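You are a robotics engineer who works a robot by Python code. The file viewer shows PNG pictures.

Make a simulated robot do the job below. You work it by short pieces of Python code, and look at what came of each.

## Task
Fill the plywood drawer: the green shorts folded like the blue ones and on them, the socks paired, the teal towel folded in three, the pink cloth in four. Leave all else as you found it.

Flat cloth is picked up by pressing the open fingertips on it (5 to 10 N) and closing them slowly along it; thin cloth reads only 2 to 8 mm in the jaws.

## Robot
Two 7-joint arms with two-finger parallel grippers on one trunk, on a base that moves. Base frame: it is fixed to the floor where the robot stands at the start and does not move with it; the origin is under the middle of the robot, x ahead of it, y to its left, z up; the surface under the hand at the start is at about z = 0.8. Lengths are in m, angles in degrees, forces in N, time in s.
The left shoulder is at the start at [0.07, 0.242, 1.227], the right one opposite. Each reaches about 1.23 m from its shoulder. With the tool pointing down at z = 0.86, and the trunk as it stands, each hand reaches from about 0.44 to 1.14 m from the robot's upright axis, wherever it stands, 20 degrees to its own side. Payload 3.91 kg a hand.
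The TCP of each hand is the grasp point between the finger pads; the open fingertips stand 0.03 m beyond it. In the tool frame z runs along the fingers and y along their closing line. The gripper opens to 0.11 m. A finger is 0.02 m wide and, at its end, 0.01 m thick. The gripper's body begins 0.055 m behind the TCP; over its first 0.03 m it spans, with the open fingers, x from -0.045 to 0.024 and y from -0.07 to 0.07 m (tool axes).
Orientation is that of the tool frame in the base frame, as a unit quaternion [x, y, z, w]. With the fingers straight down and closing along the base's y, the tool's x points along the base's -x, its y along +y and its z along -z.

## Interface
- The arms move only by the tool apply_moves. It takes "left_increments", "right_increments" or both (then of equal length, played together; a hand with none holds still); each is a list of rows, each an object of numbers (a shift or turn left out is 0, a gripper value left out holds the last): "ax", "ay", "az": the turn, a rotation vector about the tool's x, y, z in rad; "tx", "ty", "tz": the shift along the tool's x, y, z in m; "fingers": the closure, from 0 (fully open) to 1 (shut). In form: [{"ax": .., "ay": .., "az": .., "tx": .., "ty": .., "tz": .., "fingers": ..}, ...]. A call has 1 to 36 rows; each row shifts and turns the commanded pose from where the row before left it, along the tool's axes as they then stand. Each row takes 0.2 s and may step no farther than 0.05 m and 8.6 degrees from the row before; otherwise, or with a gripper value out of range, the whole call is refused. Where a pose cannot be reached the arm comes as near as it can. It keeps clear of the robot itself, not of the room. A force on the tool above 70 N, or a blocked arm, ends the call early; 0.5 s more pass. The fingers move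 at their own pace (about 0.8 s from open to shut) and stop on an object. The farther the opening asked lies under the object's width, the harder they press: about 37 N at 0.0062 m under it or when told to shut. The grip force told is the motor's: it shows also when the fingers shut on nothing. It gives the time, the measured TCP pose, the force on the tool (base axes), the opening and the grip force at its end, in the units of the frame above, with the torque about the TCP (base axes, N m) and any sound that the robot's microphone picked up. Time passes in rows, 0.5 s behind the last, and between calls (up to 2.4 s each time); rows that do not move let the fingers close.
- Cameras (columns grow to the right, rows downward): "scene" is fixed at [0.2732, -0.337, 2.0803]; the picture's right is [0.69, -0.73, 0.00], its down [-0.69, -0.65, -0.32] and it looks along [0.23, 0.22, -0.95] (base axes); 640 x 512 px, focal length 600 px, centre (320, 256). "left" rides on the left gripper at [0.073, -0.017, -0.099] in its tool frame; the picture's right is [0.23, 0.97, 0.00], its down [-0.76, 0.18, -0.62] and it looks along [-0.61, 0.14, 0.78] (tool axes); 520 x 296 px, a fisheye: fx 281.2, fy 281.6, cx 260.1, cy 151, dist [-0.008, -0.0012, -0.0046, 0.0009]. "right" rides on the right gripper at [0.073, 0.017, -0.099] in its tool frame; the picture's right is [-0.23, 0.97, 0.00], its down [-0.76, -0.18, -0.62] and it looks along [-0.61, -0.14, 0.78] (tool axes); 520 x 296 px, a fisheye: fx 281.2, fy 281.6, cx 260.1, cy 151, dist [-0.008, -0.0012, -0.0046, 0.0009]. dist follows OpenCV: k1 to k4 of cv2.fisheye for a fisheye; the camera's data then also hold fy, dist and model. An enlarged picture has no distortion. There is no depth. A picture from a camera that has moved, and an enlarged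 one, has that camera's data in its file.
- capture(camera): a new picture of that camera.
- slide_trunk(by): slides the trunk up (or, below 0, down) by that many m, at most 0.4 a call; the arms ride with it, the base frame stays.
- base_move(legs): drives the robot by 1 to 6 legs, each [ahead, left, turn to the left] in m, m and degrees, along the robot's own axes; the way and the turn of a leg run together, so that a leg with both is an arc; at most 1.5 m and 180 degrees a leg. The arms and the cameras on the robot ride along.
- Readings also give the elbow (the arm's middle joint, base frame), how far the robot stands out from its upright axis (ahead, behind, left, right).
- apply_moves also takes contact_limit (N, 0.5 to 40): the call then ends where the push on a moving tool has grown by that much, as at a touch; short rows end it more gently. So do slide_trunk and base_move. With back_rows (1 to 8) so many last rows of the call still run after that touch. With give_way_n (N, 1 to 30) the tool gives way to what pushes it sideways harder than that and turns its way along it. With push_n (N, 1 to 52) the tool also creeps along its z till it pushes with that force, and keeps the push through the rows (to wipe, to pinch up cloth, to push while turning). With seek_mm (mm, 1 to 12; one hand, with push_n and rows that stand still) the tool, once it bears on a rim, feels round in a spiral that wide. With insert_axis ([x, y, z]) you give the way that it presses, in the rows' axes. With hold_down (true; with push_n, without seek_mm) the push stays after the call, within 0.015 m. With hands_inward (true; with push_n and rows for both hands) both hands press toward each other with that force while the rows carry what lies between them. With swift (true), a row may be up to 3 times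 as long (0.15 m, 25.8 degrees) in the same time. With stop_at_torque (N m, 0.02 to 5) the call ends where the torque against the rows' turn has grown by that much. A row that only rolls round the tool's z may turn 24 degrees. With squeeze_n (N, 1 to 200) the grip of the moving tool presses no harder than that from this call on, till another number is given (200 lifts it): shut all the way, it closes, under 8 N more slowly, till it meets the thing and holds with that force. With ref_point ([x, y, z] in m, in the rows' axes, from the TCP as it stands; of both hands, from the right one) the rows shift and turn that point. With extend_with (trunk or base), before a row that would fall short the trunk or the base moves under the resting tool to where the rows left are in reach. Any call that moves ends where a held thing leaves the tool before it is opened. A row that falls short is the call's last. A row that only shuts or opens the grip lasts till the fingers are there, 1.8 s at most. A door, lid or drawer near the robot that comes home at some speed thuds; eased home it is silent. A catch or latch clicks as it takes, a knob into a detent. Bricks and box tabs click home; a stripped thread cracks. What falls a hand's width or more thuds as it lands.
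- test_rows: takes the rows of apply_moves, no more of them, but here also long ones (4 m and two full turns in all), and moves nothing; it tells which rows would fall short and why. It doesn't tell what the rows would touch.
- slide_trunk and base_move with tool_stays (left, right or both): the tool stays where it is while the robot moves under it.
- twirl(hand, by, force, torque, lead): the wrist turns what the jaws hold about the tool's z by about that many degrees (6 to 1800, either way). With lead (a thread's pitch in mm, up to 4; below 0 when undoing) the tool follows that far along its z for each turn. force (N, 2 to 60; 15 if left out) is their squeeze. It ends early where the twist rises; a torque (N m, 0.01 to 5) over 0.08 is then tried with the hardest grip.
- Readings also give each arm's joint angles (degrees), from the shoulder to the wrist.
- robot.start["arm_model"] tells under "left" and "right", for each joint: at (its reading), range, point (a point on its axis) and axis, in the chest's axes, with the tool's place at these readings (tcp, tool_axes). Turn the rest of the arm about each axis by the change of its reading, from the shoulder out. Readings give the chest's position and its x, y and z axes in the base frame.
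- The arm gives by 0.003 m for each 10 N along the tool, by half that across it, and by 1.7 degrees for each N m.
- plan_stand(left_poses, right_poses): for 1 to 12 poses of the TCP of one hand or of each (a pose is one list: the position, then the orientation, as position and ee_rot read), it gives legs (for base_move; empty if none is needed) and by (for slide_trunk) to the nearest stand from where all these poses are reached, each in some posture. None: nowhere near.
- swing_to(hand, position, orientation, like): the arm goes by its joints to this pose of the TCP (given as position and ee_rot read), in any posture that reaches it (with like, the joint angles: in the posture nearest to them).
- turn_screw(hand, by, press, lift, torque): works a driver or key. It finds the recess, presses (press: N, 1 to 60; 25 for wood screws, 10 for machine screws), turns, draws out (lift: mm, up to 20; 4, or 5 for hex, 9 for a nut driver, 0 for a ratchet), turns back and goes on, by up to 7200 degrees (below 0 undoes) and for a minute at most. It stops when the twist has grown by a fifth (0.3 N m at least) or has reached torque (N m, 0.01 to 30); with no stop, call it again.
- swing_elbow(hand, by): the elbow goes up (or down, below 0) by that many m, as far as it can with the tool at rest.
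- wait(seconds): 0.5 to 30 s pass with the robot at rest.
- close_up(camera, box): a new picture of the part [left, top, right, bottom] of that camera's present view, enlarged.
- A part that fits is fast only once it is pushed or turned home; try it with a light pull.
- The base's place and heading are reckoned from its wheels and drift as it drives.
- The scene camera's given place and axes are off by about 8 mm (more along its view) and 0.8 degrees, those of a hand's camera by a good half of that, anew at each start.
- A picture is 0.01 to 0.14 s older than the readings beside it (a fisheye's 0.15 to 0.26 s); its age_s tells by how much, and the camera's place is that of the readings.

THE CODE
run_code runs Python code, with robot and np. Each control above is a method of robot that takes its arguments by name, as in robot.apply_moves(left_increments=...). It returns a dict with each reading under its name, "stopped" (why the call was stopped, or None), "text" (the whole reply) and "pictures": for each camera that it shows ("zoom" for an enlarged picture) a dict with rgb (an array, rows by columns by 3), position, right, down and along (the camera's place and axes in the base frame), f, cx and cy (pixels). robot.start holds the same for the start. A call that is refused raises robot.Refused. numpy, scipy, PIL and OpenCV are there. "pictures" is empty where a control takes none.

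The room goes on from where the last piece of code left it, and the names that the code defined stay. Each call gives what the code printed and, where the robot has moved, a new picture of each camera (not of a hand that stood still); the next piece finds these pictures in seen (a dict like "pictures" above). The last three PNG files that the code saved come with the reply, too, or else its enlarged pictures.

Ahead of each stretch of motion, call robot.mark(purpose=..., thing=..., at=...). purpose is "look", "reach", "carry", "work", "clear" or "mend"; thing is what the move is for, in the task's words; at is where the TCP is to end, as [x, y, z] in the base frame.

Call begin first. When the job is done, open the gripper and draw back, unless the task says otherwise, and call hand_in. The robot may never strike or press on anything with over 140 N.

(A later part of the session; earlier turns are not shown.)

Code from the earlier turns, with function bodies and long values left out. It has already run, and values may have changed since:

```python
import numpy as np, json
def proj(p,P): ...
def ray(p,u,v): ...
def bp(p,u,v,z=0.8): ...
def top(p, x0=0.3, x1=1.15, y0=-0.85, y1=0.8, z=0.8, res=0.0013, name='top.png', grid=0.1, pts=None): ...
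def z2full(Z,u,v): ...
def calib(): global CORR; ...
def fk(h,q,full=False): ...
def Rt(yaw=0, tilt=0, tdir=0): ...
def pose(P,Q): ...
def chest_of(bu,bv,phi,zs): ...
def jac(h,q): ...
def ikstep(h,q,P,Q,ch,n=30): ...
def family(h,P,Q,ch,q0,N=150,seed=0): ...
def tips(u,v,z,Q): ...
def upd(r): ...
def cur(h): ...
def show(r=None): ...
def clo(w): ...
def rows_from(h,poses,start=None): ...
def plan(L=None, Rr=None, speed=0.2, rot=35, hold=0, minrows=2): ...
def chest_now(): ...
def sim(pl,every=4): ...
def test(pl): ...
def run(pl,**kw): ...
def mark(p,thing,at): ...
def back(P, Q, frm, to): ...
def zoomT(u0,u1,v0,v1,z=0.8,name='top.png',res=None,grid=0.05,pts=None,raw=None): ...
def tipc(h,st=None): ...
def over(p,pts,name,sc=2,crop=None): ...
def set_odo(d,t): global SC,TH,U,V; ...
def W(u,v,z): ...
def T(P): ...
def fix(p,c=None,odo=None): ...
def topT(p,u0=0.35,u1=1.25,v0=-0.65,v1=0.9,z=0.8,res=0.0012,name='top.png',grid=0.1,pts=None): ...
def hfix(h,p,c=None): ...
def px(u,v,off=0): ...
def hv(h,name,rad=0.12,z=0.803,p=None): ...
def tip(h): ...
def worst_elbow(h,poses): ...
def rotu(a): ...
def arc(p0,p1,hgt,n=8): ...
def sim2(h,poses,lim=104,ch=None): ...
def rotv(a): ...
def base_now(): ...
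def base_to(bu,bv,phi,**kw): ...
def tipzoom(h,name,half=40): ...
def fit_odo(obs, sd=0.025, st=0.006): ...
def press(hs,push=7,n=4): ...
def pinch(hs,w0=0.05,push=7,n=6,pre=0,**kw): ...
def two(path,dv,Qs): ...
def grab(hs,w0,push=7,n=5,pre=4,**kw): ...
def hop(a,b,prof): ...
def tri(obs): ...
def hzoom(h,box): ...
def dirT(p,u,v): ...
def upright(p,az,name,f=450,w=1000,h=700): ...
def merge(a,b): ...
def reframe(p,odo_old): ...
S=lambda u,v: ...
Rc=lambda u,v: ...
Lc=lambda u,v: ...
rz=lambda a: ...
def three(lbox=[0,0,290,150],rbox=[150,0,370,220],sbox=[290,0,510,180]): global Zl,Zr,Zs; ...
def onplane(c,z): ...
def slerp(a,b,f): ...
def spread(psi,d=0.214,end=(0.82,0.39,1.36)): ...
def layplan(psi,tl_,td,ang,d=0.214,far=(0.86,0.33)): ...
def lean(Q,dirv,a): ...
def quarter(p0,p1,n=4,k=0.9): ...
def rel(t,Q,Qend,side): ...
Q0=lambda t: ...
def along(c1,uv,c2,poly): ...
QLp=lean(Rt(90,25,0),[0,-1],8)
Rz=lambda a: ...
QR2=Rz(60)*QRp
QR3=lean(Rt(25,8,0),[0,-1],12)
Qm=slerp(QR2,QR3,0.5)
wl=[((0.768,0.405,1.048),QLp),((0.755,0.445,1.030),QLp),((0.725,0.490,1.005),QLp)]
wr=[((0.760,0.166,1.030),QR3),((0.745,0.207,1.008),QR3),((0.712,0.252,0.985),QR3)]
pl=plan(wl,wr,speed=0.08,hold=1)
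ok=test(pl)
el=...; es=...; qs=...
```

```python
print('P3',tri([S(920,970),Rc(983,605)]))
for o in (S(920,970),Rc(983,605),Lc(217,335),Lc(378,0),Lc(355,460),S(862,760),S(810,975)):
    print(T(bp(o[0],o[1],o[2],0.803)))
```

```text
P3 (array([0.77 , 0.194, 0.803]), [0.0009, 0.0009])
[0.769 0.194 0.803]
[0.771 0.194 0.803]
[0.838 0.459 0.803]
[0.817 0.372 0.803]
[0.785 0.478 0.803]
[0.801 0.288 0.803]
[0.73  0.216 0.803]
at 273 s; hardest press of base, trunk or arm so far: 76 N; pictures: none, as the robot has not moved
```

```python
Mh=np.array([0.804,0.3265]); ee=np.array([-0.969,0.249]); ss=np.array([0.249,0.969])
C=lambda e,s,z:tuple(np.r_[Mh+e*ee+s*ss,z])
QL4=lean(Rt(76,12,166),[-0.249,-0.969],10); QR4=lean(Rt(5,20,166),[-0.249,-0.969],5)
fr=[0.2,0.4,0.7,1.0]
Lw=[C(0.155,0.135,0.955),C(0.175,0.134,0.912),C(0.11,0.133,0.888),C(0.035,0.133,0.848)]
Rw=[C(0.150,-0.102,0.945),C(0.190,-0.102,0.903),C(0.14,-0.101,0.885),C(0.078,-0.100,0.850)]
wl=[(p,slerp(QLp,QL4,f)) for p,f in zip(Lw,fr)]; wr=[(p,slerp(QR3,QR4,f)) for p,f in zip(Rw,fr)]
for a,b in zip(Lw,Rw): print(np.round(a,3),np.round(b,3),np.linalg.norm(np.array(a)-b).round(3))
pl=plan(wl,wr,speed=0.09,hold=1)
ok=test(pl)
for h in('left','right'):
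    el,qs,es=sim2(h,pl[h]); print(el.min(0),el.max(0),qs.min(0).round(),qs.max(0).round(),es.max())
# wrist separation
print(min(np.linalg.norm((a[0]-a[1].apply([0,0,d]))-(b[0]-b[1].apply([0,0,d]))) for a,b in zip(pl['left'],pl['right']) for d in(0.06,0.12,0.2,0.26)))
```

```text
[0.687 0.496 0.955] [0.633 0.265 0.945] 0.237
[0.668 0.5   0.912] [0.594 0.275 0.903] 0.237
[0.731 0.483 0.888] [0.643 0.263 0.885] 0.236
[0.803 0.464 0.848] [0.704 0.249 0.85 ] 0.237
19 rows: every row is in reach
[0.201 0.609 1.166] [0.382 0.703 1.382] [ 21.  59. -52.  83.  73. -91.  92.] [ 39.  91. -47. 117.  81. -44. 123.] 1.0663706955083688e-05
[ 0.649 -0.227  1.143] [ 0.691 -0.185  1.272] [ 62. -11. -99.  70.  72. -95.  71.] [ 77.  -6. -91.  87.  83. -86.  83.] 1.0784202432365206e-06
0.2209375489581271
at 273 s; hardest press of base, trunk or arm so far: 76 N; pictures: scene
```

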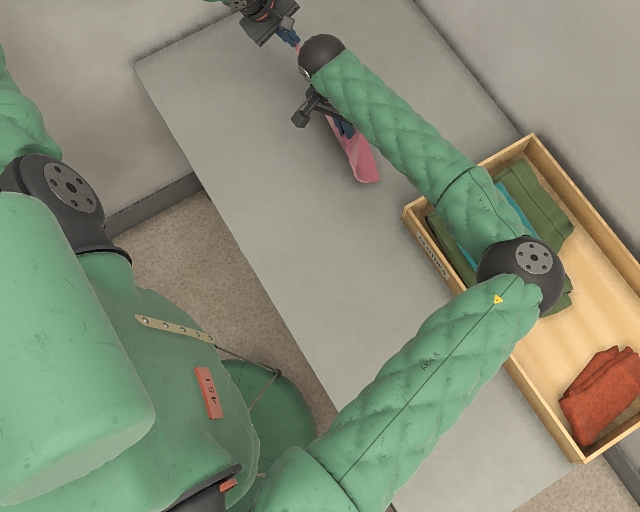

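```python
mark('work','pink cloth',Rw[-1])
r=run(pl)
three(lbox=[150,0,420,200],rbox=[150,0,450,220],sbox=[240,30,420,210])
```

```text
stopped: None t 277.8
left tips [0.804 0.464 0.847] w 0.0013 gf 36.4 F [0.4, 0.0, 0.3] elb [0.376 0.608 1.178] q [38.9, 60.0, -52.9, 85.3, 77.8, -90.2, 92.9]
right tips [0.704 0.249 0.85 ] w 0.0043 gf 36.9 F [-0.6, -0.2, 0.2] elb [ 0.651 -0.237  1.143] q [62.0, -5.7, -91.3, 71.6, 82.7, -86.4, 73.5]
at 278 s; hardest press of base, trunk or arm so far: 76 N; pictures: scene, right, left, a.png, b.png, c.png
```

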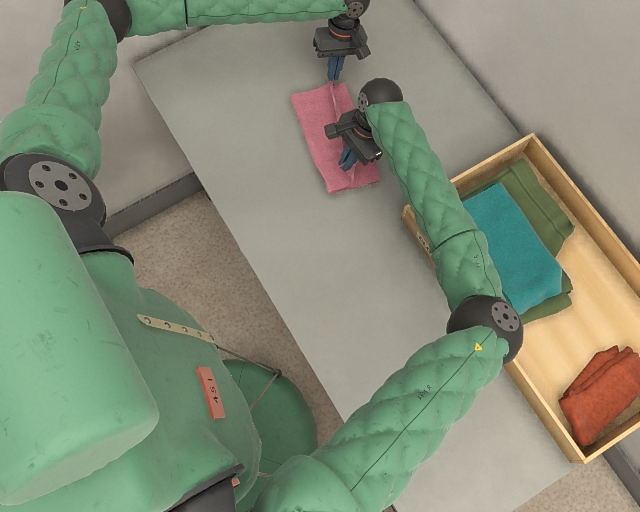

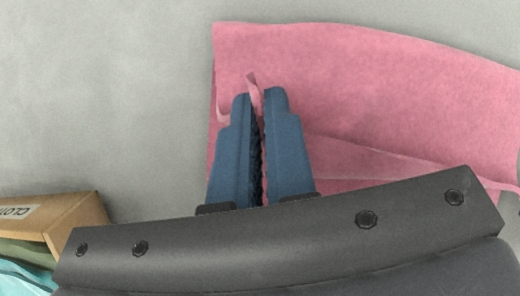

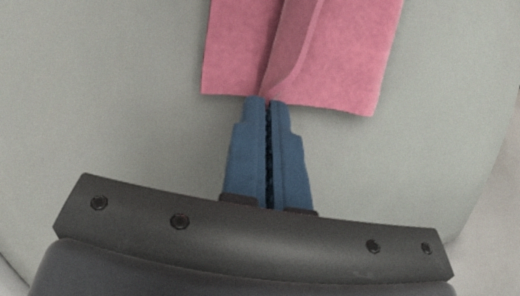

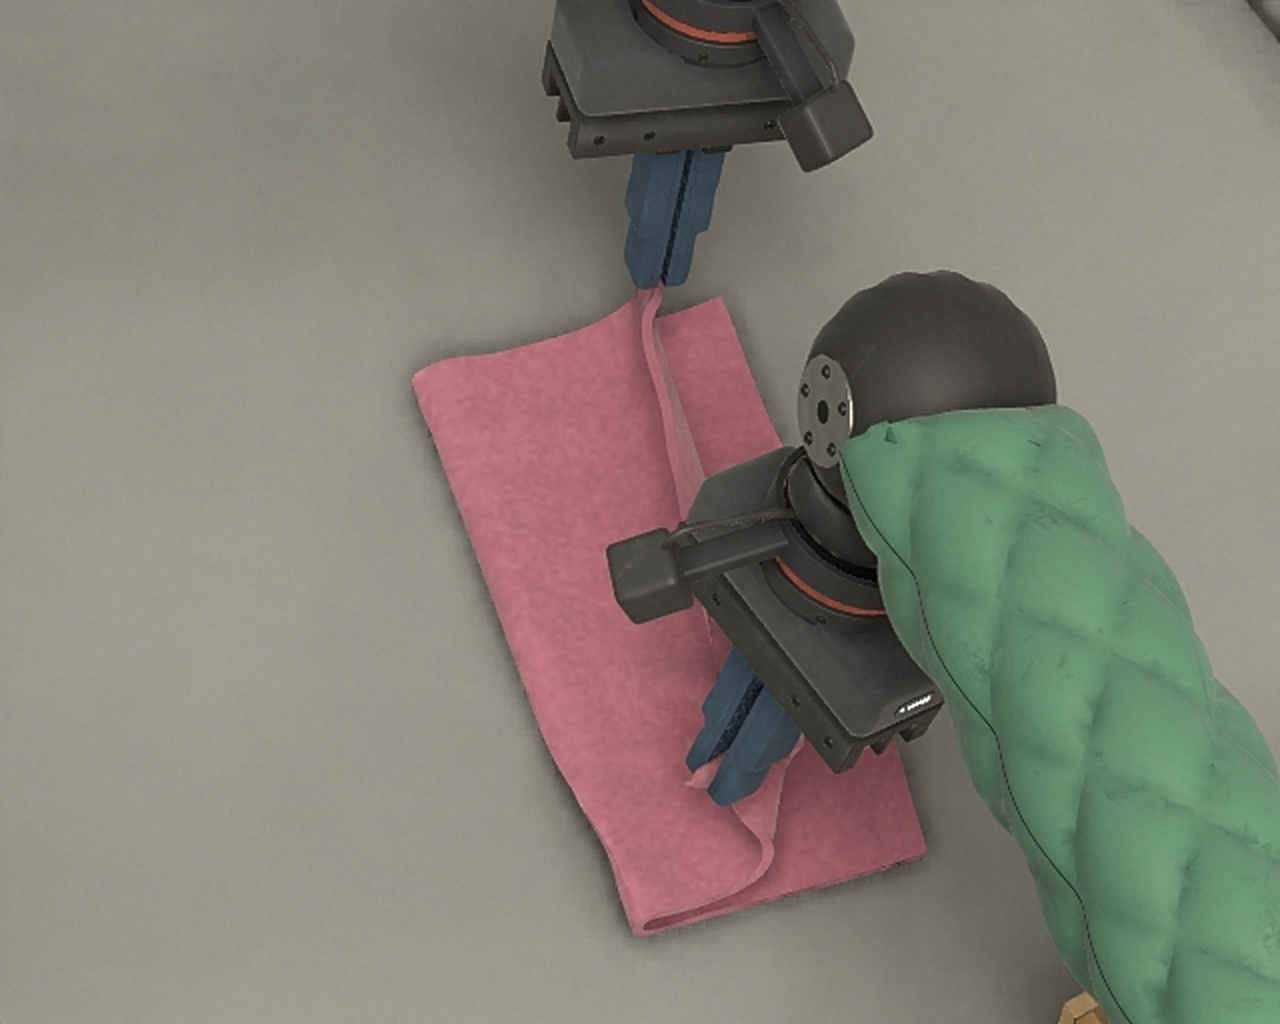

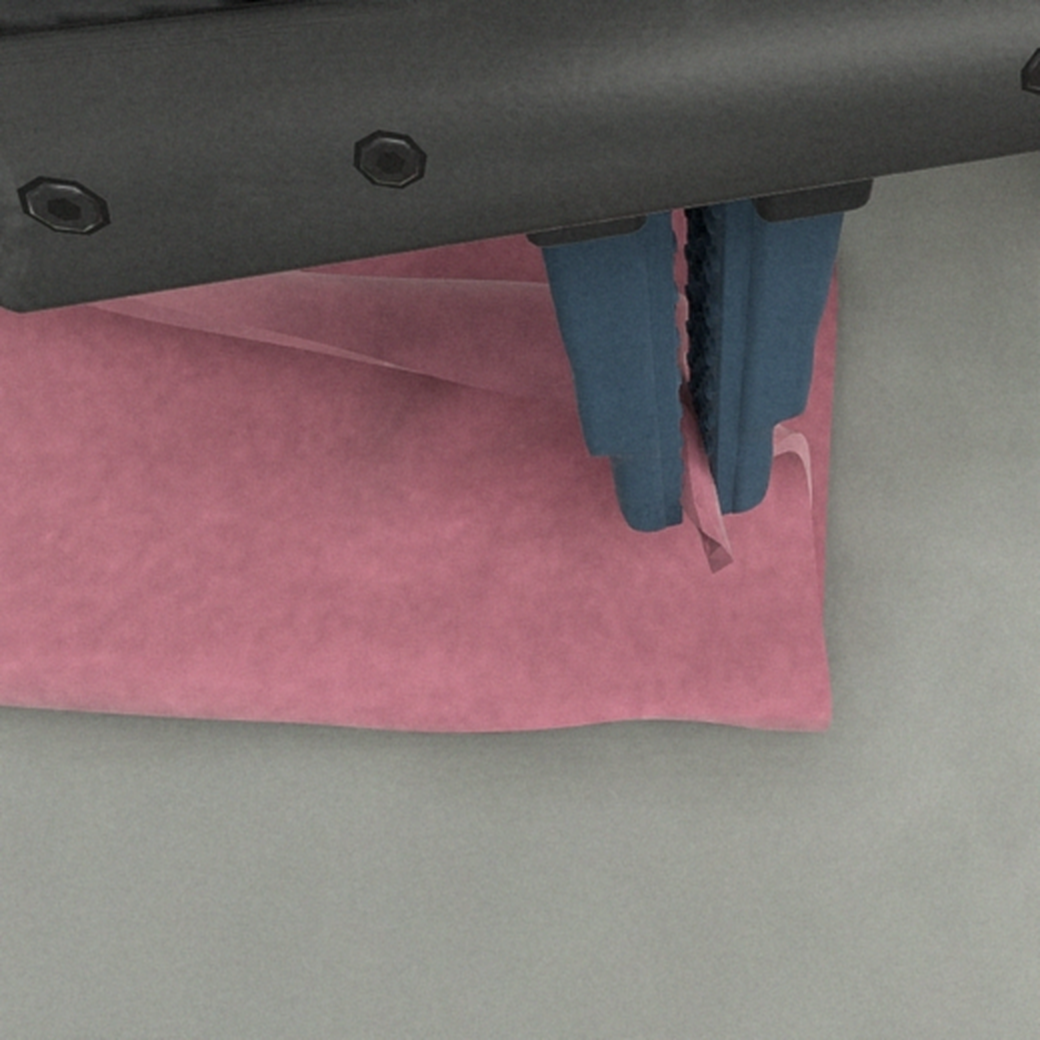

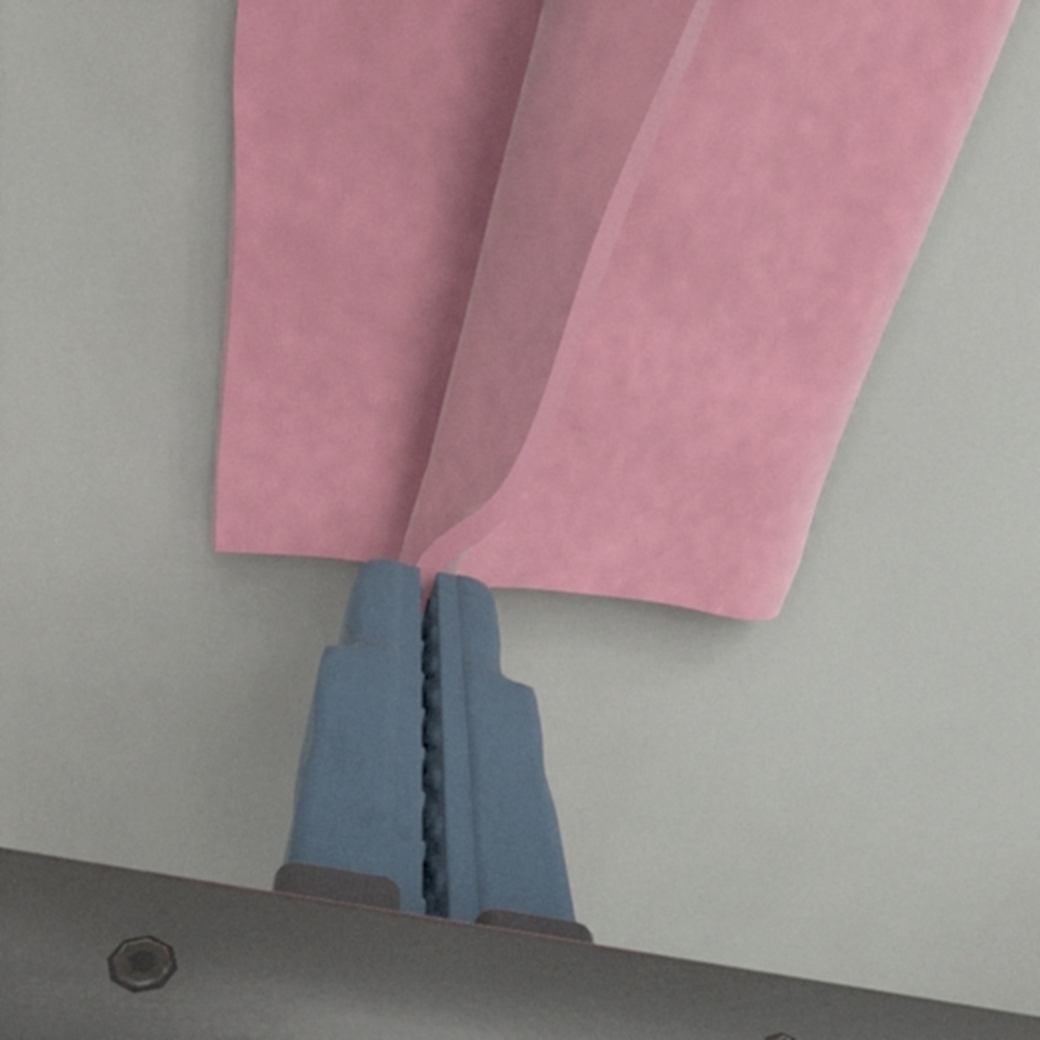

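```python
def es_(p): d=np.array(p[:2])-Mh; return np.array([d@ee,d@ss]).round(3)
for n_,o,z in (('P3',S(926,855),0.803),('P4',S(722,298),0.803),('P4l',Lc(216,551),0.803),('FL',S(413,377),0.808),('FLl',Lc(777,616),0.808),('FR',S(636,936),0.808),('FRr',Rc(830,728),0.808),('Fm',S(555,765),0.806)):
    p=T(bp(o[0],o[1],o[2],z)); print(n_,p,es_(p))
p=tri([S(772,848),Rc(803,440)]); print('edge bend',p,es_(p[0]))
p=tri([S(686,785),Rc(722,567)]); print('corner',p,es_(p[0]))
```

```text
P3 [0.772 0.193 0.803] [-0.002 -0.137]
P4 [0.84  0.462 0.803] [-0.001  0.141]
P4l [0.834 0.464 0.803] [0.005 0.14 ]
FL [0.704 0.495 0.808] [0.139 0.138]
FLl [0.701 0.497 0.808] [0.142 0.14 ]
FR [0.65  0.222 0.808] [ 0.123 -0.14 ]
FRr [0.649 0.222 0.808] [ 0.124 -0.139]
Fm [0.662 0.306 0.806] [ 0.133 -0.056]
edge bend (array([0.712, 0.22 , 0.826]), [0.0007, 0.0007]) [ 0.063 -0.126]
corner (array([0.686, 0.246, 0.865]), [0.0008, 0.0008]) [ 0.094 -0.107]
at 278 s; hardest press of base, trunk or arm so far: 76 N; pictures: none, as the robot has not moved
```

```python
QR5=lean(Rt(0,30,160),[-0.249,-0.969],0)
pl=plan([(C(0.016,0.134,0.828),QL4),(C(0.005,0.135,0.815),QL4)],[(C(0.055,-0.104,0.834),slerp(QR4,QR5,0.6)),(C(0.036,-0.108,0.823),QR5)],speed=0.06,hold=0)
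mark('work','pink cloth',C(0.036,-0.108,0.823))
if test(pl):
    r=run(pl)
    pl=plan([(C(0.003,0.136,0.816),QL4,0.022),(C(-0.010,0.146,0.822),QL4,0.03),(C(-0.03,0.165,0.87),QL4,0.04)],
            [(C(0.034,-0.109,0.820),QR5,0.026),(C(0.005,-0.135,0.817),QR5,0.028),(C(-0.035,-0.165,0.822),QR5,0.028)],speed=0.05,hold=0)
    first={h:[(cur(h)[0],cur(h)[1],clo(w))]*3 for h,w in(('left',0.022),('right',0.026))}
    pl={h:first[h]+pl[h] for h in pl}
    print([ (T(p+Q.apply([0,y,-0.055]))).round(3) for p,Q,f in pl['right'][-1:] for y in(-0.07,0.07)])
```

```text
6 rows: every row is in reach
stopped: None t 279.5
left tips [0.833 0.458 0.815] w 0.0013 gf 37.4 F [-0.9, -2.2, 1.4] elb [0.403 0.584 1.156] q [40.1, 55.6, -53.6, 78.9, 75.8, -89.6, 90.4]
right tips [0.743 0.231 0.823] w 0.0043 gf 36.5 F [0.4, 2.5, -0.5] elb [ 0.636 -0.262  1.11 ] q [57.8, -3.1, -85.5, 65.3, 87.9, -82.9, 65.9]
[array([0.834, 0.074, 0.884]), array([0.84 , 0.212, 0.908])]
at 279 s; hardest press of base, trunk or arm so far: 76 N; pictures: scene, right, left
```

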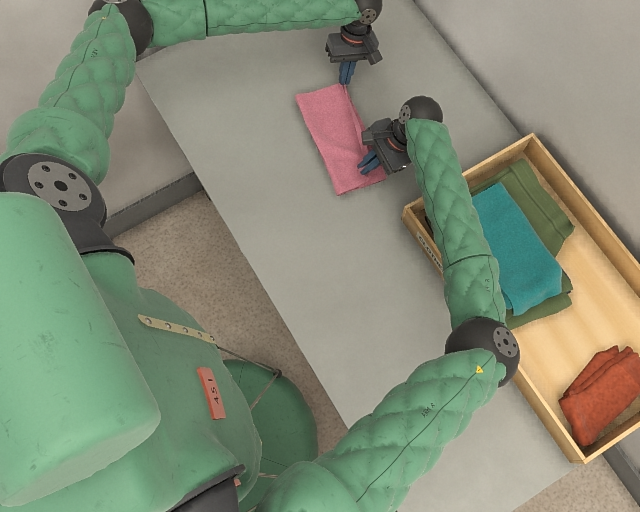

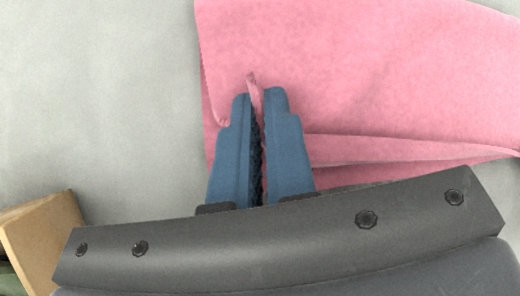

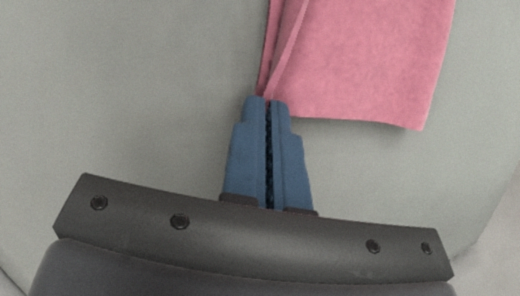

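```python
three(lbox=[150,0,450,200],rbox=[150,0,450,220],sbox=[260,50,420,210])
```

```text
at 279 s; hardest press of base, trunk or arm so far: 76 N; pictures: a.png, b.png, c.png
```

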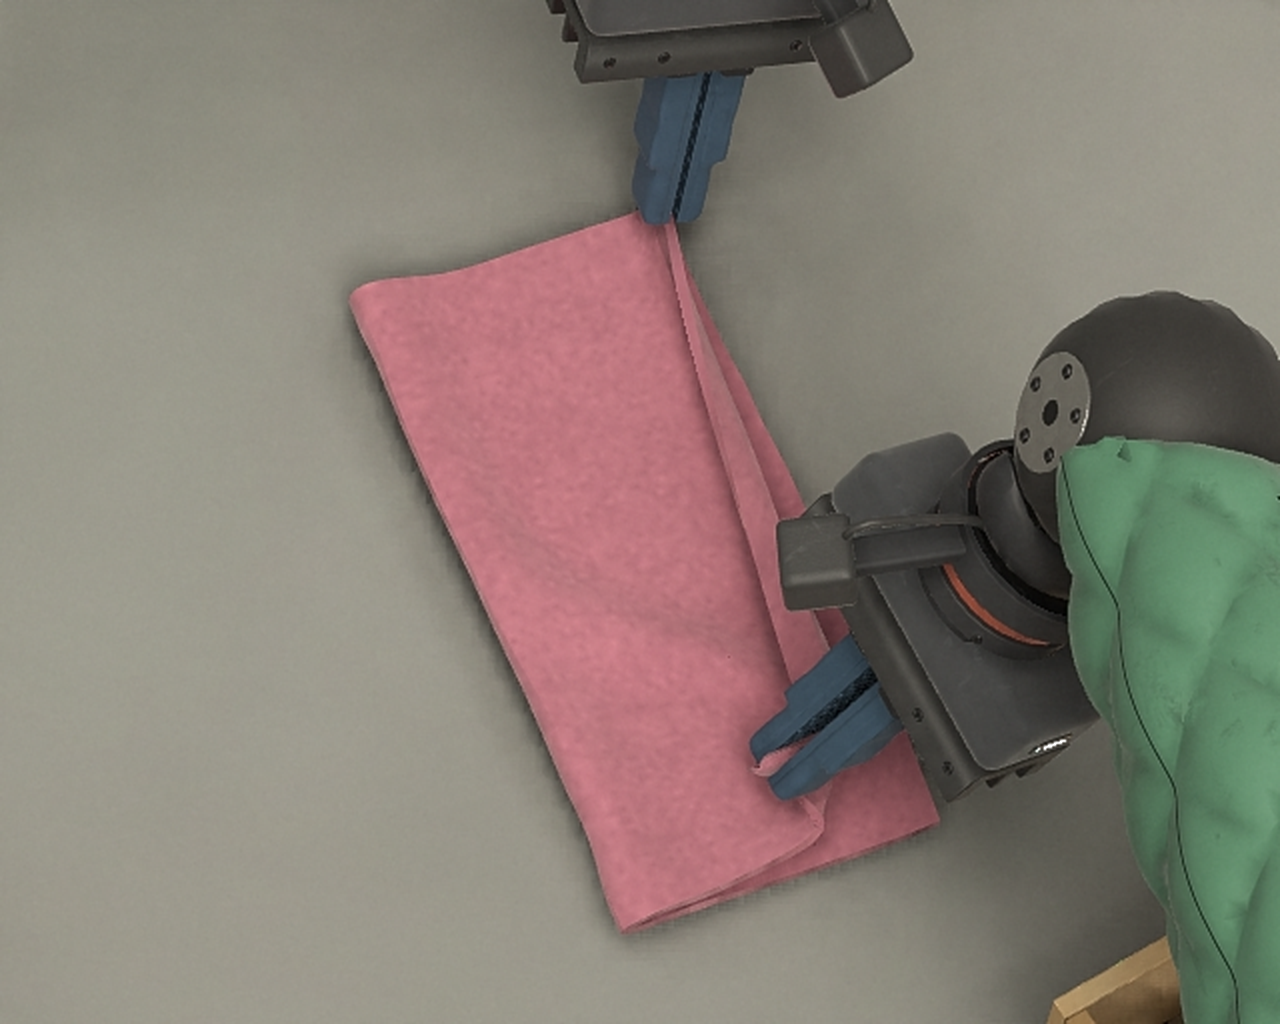

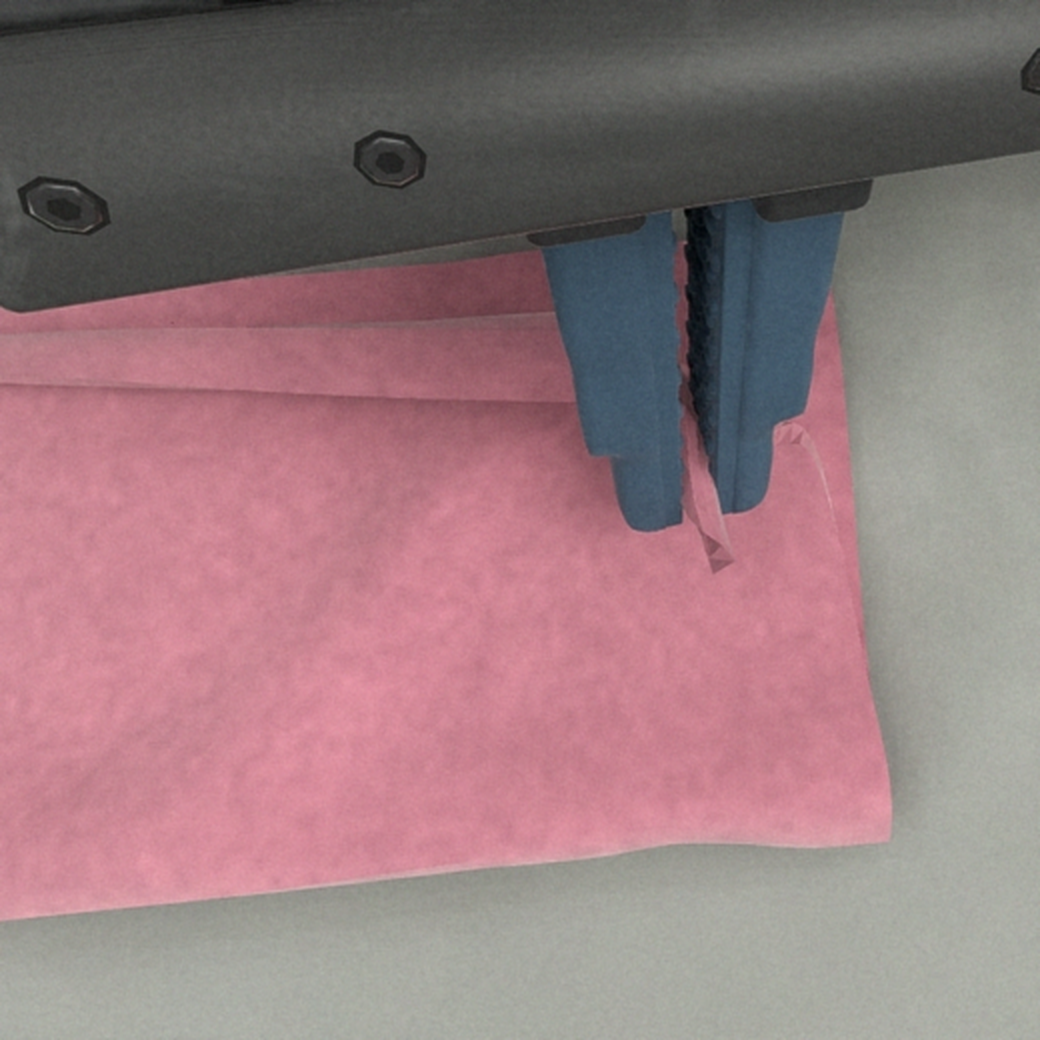

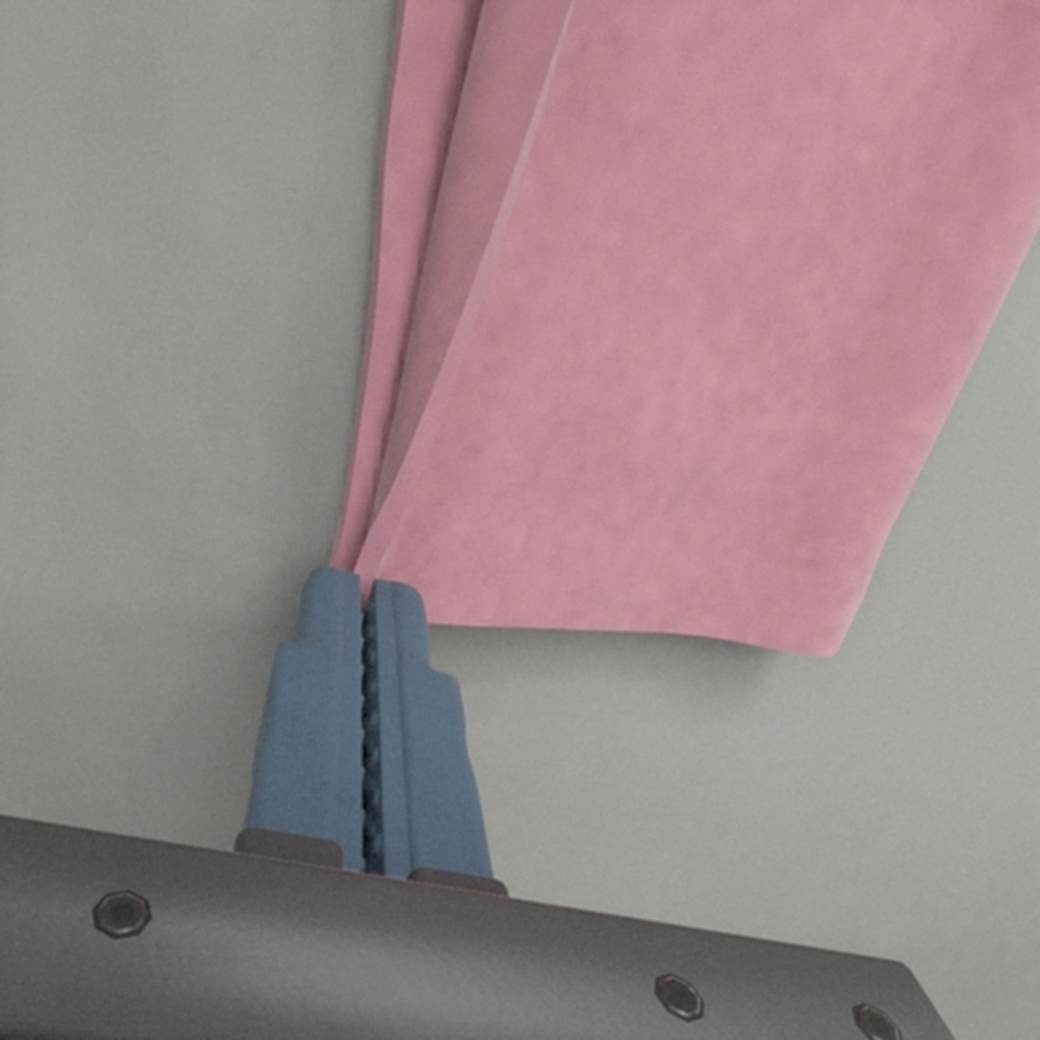

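```python
QR6=lean(Rt(0,10,175),[0,-1],4)
pl=plan(None,[(C(0.038,-0.106,0.818),slerp(QR5,QR6,0.2),0.026),(C(0.010,-0.128,0.8135),slerp(QR5,QR6,0.7),0.026),(C(-0.032,-0.150,0.8135),QR6,0.026),(C(-0.04,-0.145,0.84),QR6,0.026)],speed=0.05,hold=0)
pl={'right':[(cur('right')[0],cur('right')[1],clo(0.026))]*2+pl['right']}
cs=np.array([T(p+Q.apply([x,y,z])) for p,Q,f in pl['right'] for y in(-0.07,0.07) for x in(-0.045,0.024) for z in(-0.055,-0.085)])
print('body min v',cs[:,1].min(), 'lowest near wall',cs[cs[:,1]<0.105][:,2].min() if (cs[:,1]<0.105).any() else None)
if cs[:,1].min()>0.097 and test(pl):
    mark('work','pink cloth',C(-0.04,-0.145,0.84))
    r=run(pl)
    three(lbox=[150,0,450,200],rbox=[150,0,450,220],sbox=[260,50,420,210])
```

```text
body min v 0.10737271007739495 lowest near wall None
15 rows: every row is in reach
stopped: None t 283.2
left tips [0.833 0.459 0.815] w 0.0013 gf 37.0 F [0.4, 0.1, 0.6] elb [0.403 0.584 1.156] q [40.1, 55.6, -53.6, 78.9, 75.7, -89.6, 90.4]
right tips [0.806 0.176 0.84 ] w 0.0263 gf 0.1 F [-0.3, -0.1, -0.3] elb [ 0.671 -0.279  1.172] q [65.9, -1.3, -93.6, 70.0, 76.7, -84.7, 73.6]
at 283 s; hardest press of base, trunk or arm so far: 76 N; pictures: scene, right, a.png, b.png, c.png
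```

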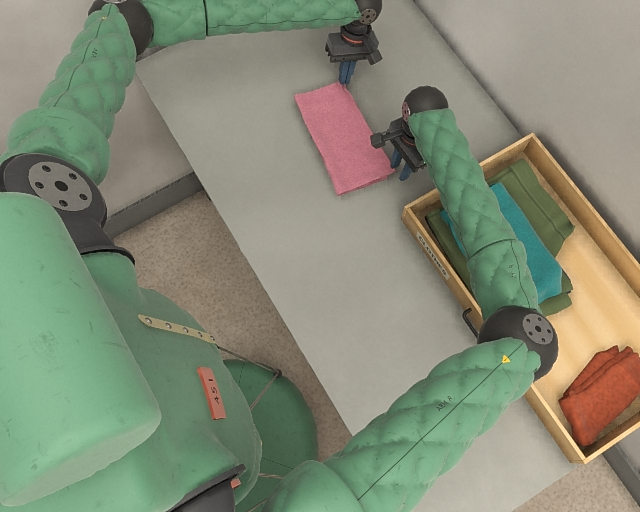

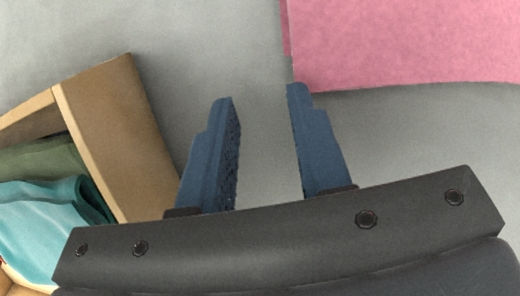

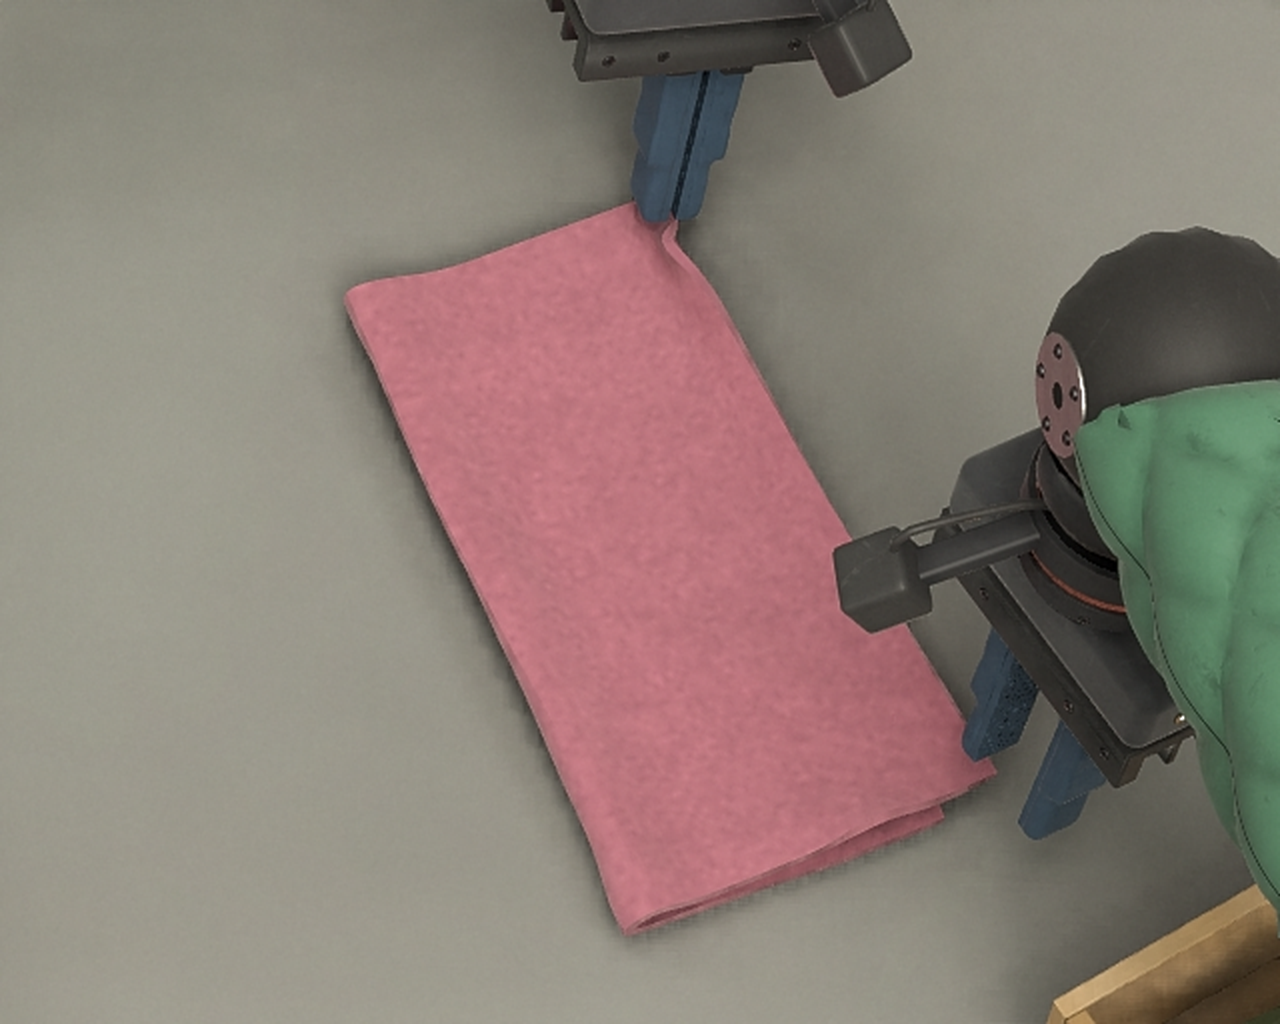

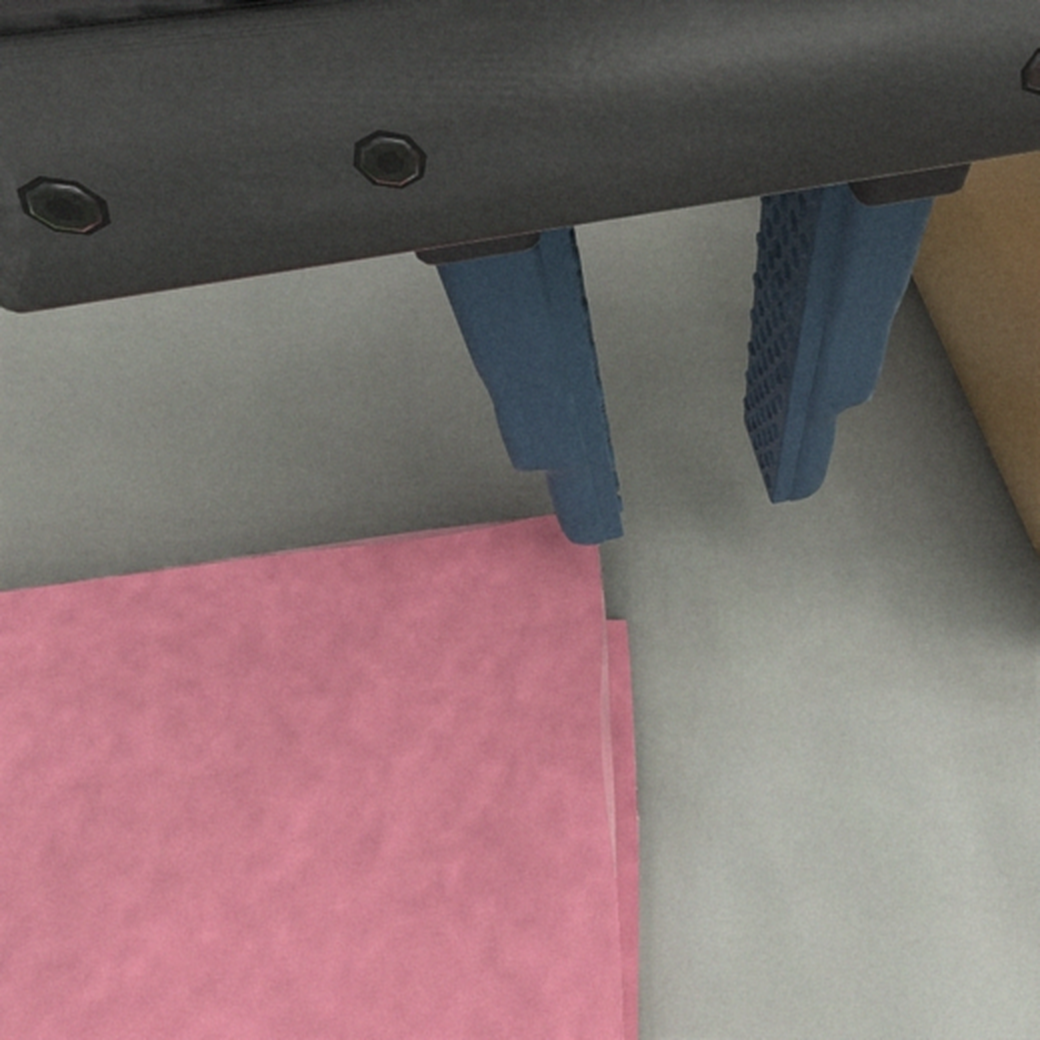

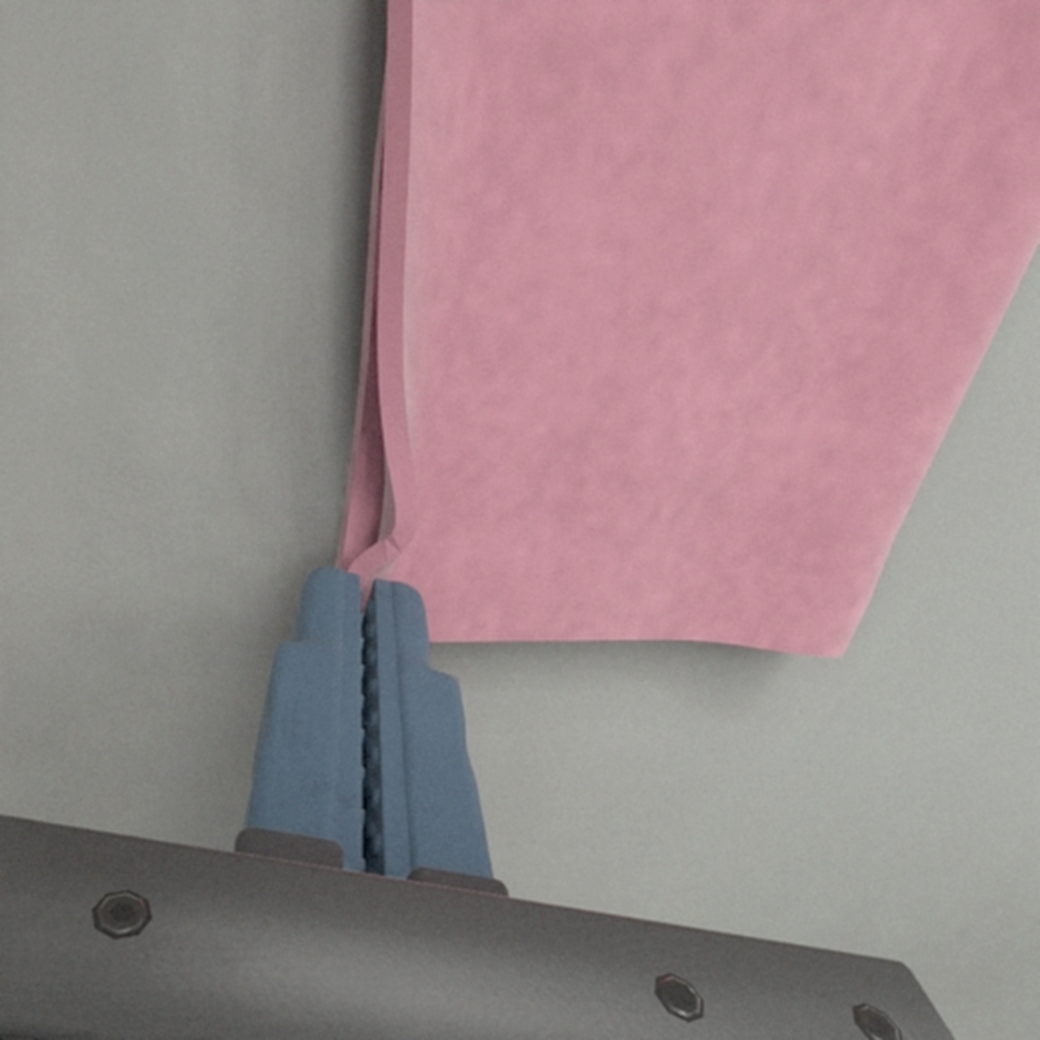

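```python
for n_,o,z in (('P3',S(943,818),0.803),('UR',S(997,772),0.805),('FL',S(346,295),0.808),('FR',S(626,935),0.808),('Fm',S(490,615),0.806),('Hm',S(825,495),0.806),('UL side',S(632,203),0.806),('P3r',Rc(626,620),0.803)):
    p=T(bp(o[0],o[1],o[2],z)); print(n_,p,es_(p))
zoomT(0.72,1.14,-0.56,-0.14,z=0.815,name='a.png',raw='b.png')
```

```text
P3 [0.789 0.19  0.803] [-0.02  -0.136]
UR [0.816 0.195 0.805] [-0.044 -0.125]
FL [0.712 0.49  0.808] [0.13  0.136]
FR [0.665 0.209 0.808] [ 0.106 -0.149]
Fm [0.69  0.345 0.806] [ 0.116 -0.01 ]
Hm [0.823 0.324 0.806] [-0.019  0.002]
UL side [0.828 0.47  0.806] [0.013 0.144]
P3r [0.788 0.191 0.803] [-0.018 -0.135]
at 283 s; hardest press of base, trunk or arm so far: 76 N; pictures: b.png, a.png
```

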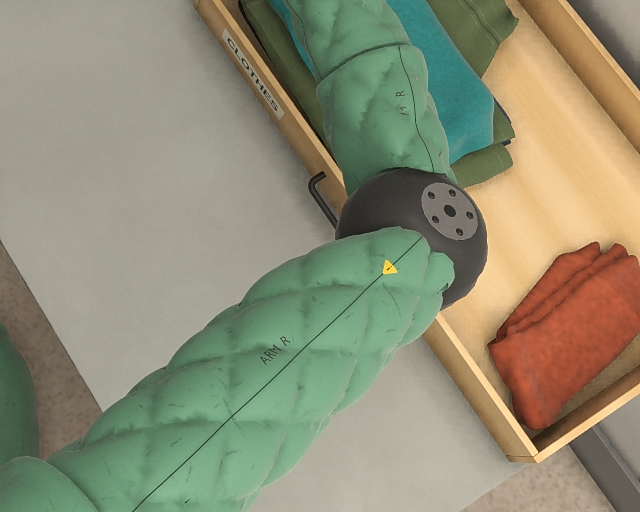

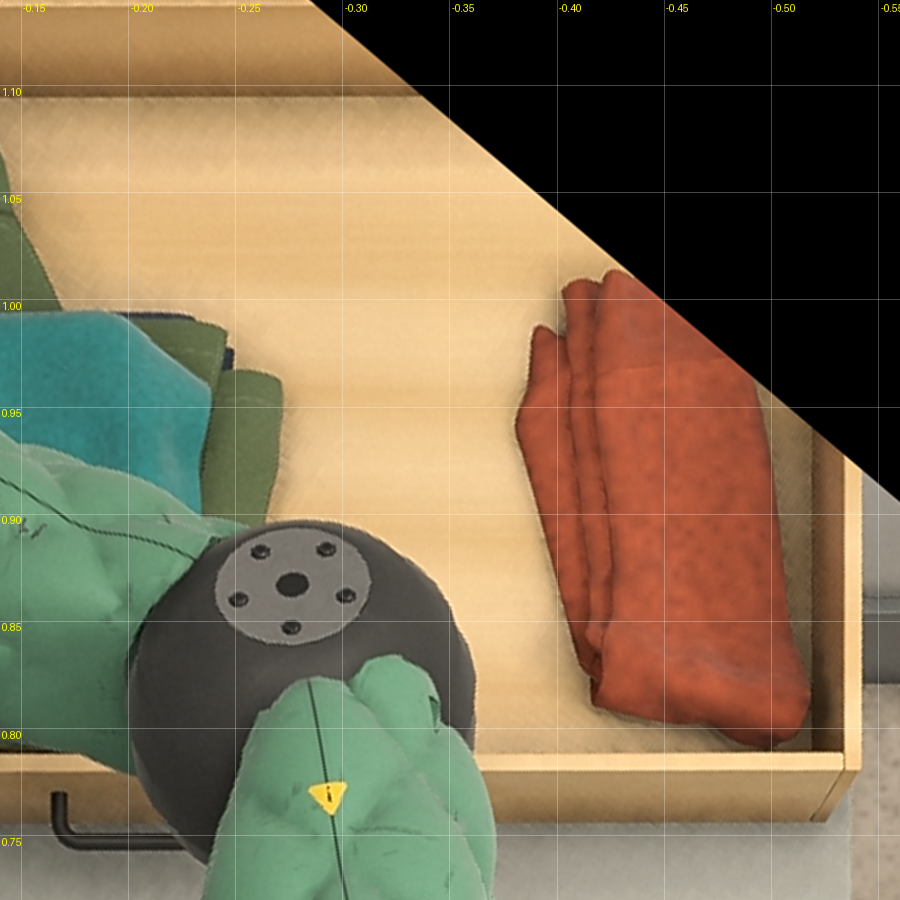

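```python
az=-10.; dm=np.array([np.cos(np.radians(az)),np.sin(np.radians(az))]); Fm=np.array([0.6885,0.3495])
PL=Fm+0.024*dm; PR=Fm+0.104*dm
QLq=Rt(180+az,22,az); QRq=Rt(180+az,20,180+az)
def hand_pts(P,Q,side):
    g=[[x,y,z] for x in np.linspace(-0.045,0.024,4) for y in np.linspace(-0.07,0.07,8) for z in(-0.055,-0.07,-0.085)]
    g+=[[0.045*np.cos(a)-0.003,0.05*np.sin(a),z] for a in np.linspace(0,6.28,12) for z in np.linspace(-0.09,-0.17,5)]
    g+=[[0.073+x,side*0.017+y,-0.099+z] for x in(-0.018,0.02) for y in(-0.018,0.018) for z in(-0.03,0.01)]
    g+=[[x,y,z] for x in(-0.01,0.01) for y in(-0.04,0,0.04) for z in(-0.04,0,0.03)]
    return P+Q.apply(np.array(g))
from scipy.spatial.distance import cdist
def gap(pl): return min(cdist(hand_pts(a[0],a[1],-1),hand_pts(b[0],b[1],1)).min() for a,b in zip(pl['left'],pl['right']))
wl=[(C(0.003,0.137,0.816),QL4,0.022),(C(-0.012,0.148,0.822),QL4,0.03),((0.835,0.49,0.87),slerp(QL4,QLq,0.15),0.055)]
plA=plan(wl,None,speed=0.07)
plA={'left':[(cur('left')[0],cur('left')[1],clo(0.022))]*2+plA['left']}
QRh=slerp(QR6,Rt(90,0,0),0.5)
plB=plan(None,[((0.81,0.18,0.885),QRh,0.055)],speed=0.07,rot=25)
pl=merge(plA,plB); print(gap(pl))
if test(pl):
    mark('clear','pink cloth',(0.835,0.49,0.87))
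    r=run(pl)
    Z=zoomT(0.62,0.90,0.15,0.53,z=0.805,name='a.png',raw='b.png',pts=[np.r_[PL,0.805],np.r_[PR,0.805]])
```

```text
0.11743970487710138
11 rows: every row is in reach
stopped: None t 285.9
left tips [0.835 0.49  0.87 ] w 0.0547 gf 0.1 F [0.6, 0.1, -0.3] elb [0.375 0.612 1.184] q [39.1, 60.6, -49.4, 82.3, 80.3, -87.1, 102.4]
right tips [0.81  0.18  0.885] w 0.0553 gf 0.0 F [-0.8, -0.1, 0.1] elb [ 0.69  -0.286  1.216] q [71.2, -0.5, -96.7, 75.6, 76.2, -83.2, 33.8]
at 286 s; hardest press of base, trunk or arm so far: 76 N; pictures: scene, right, left, b.png, a.png
```

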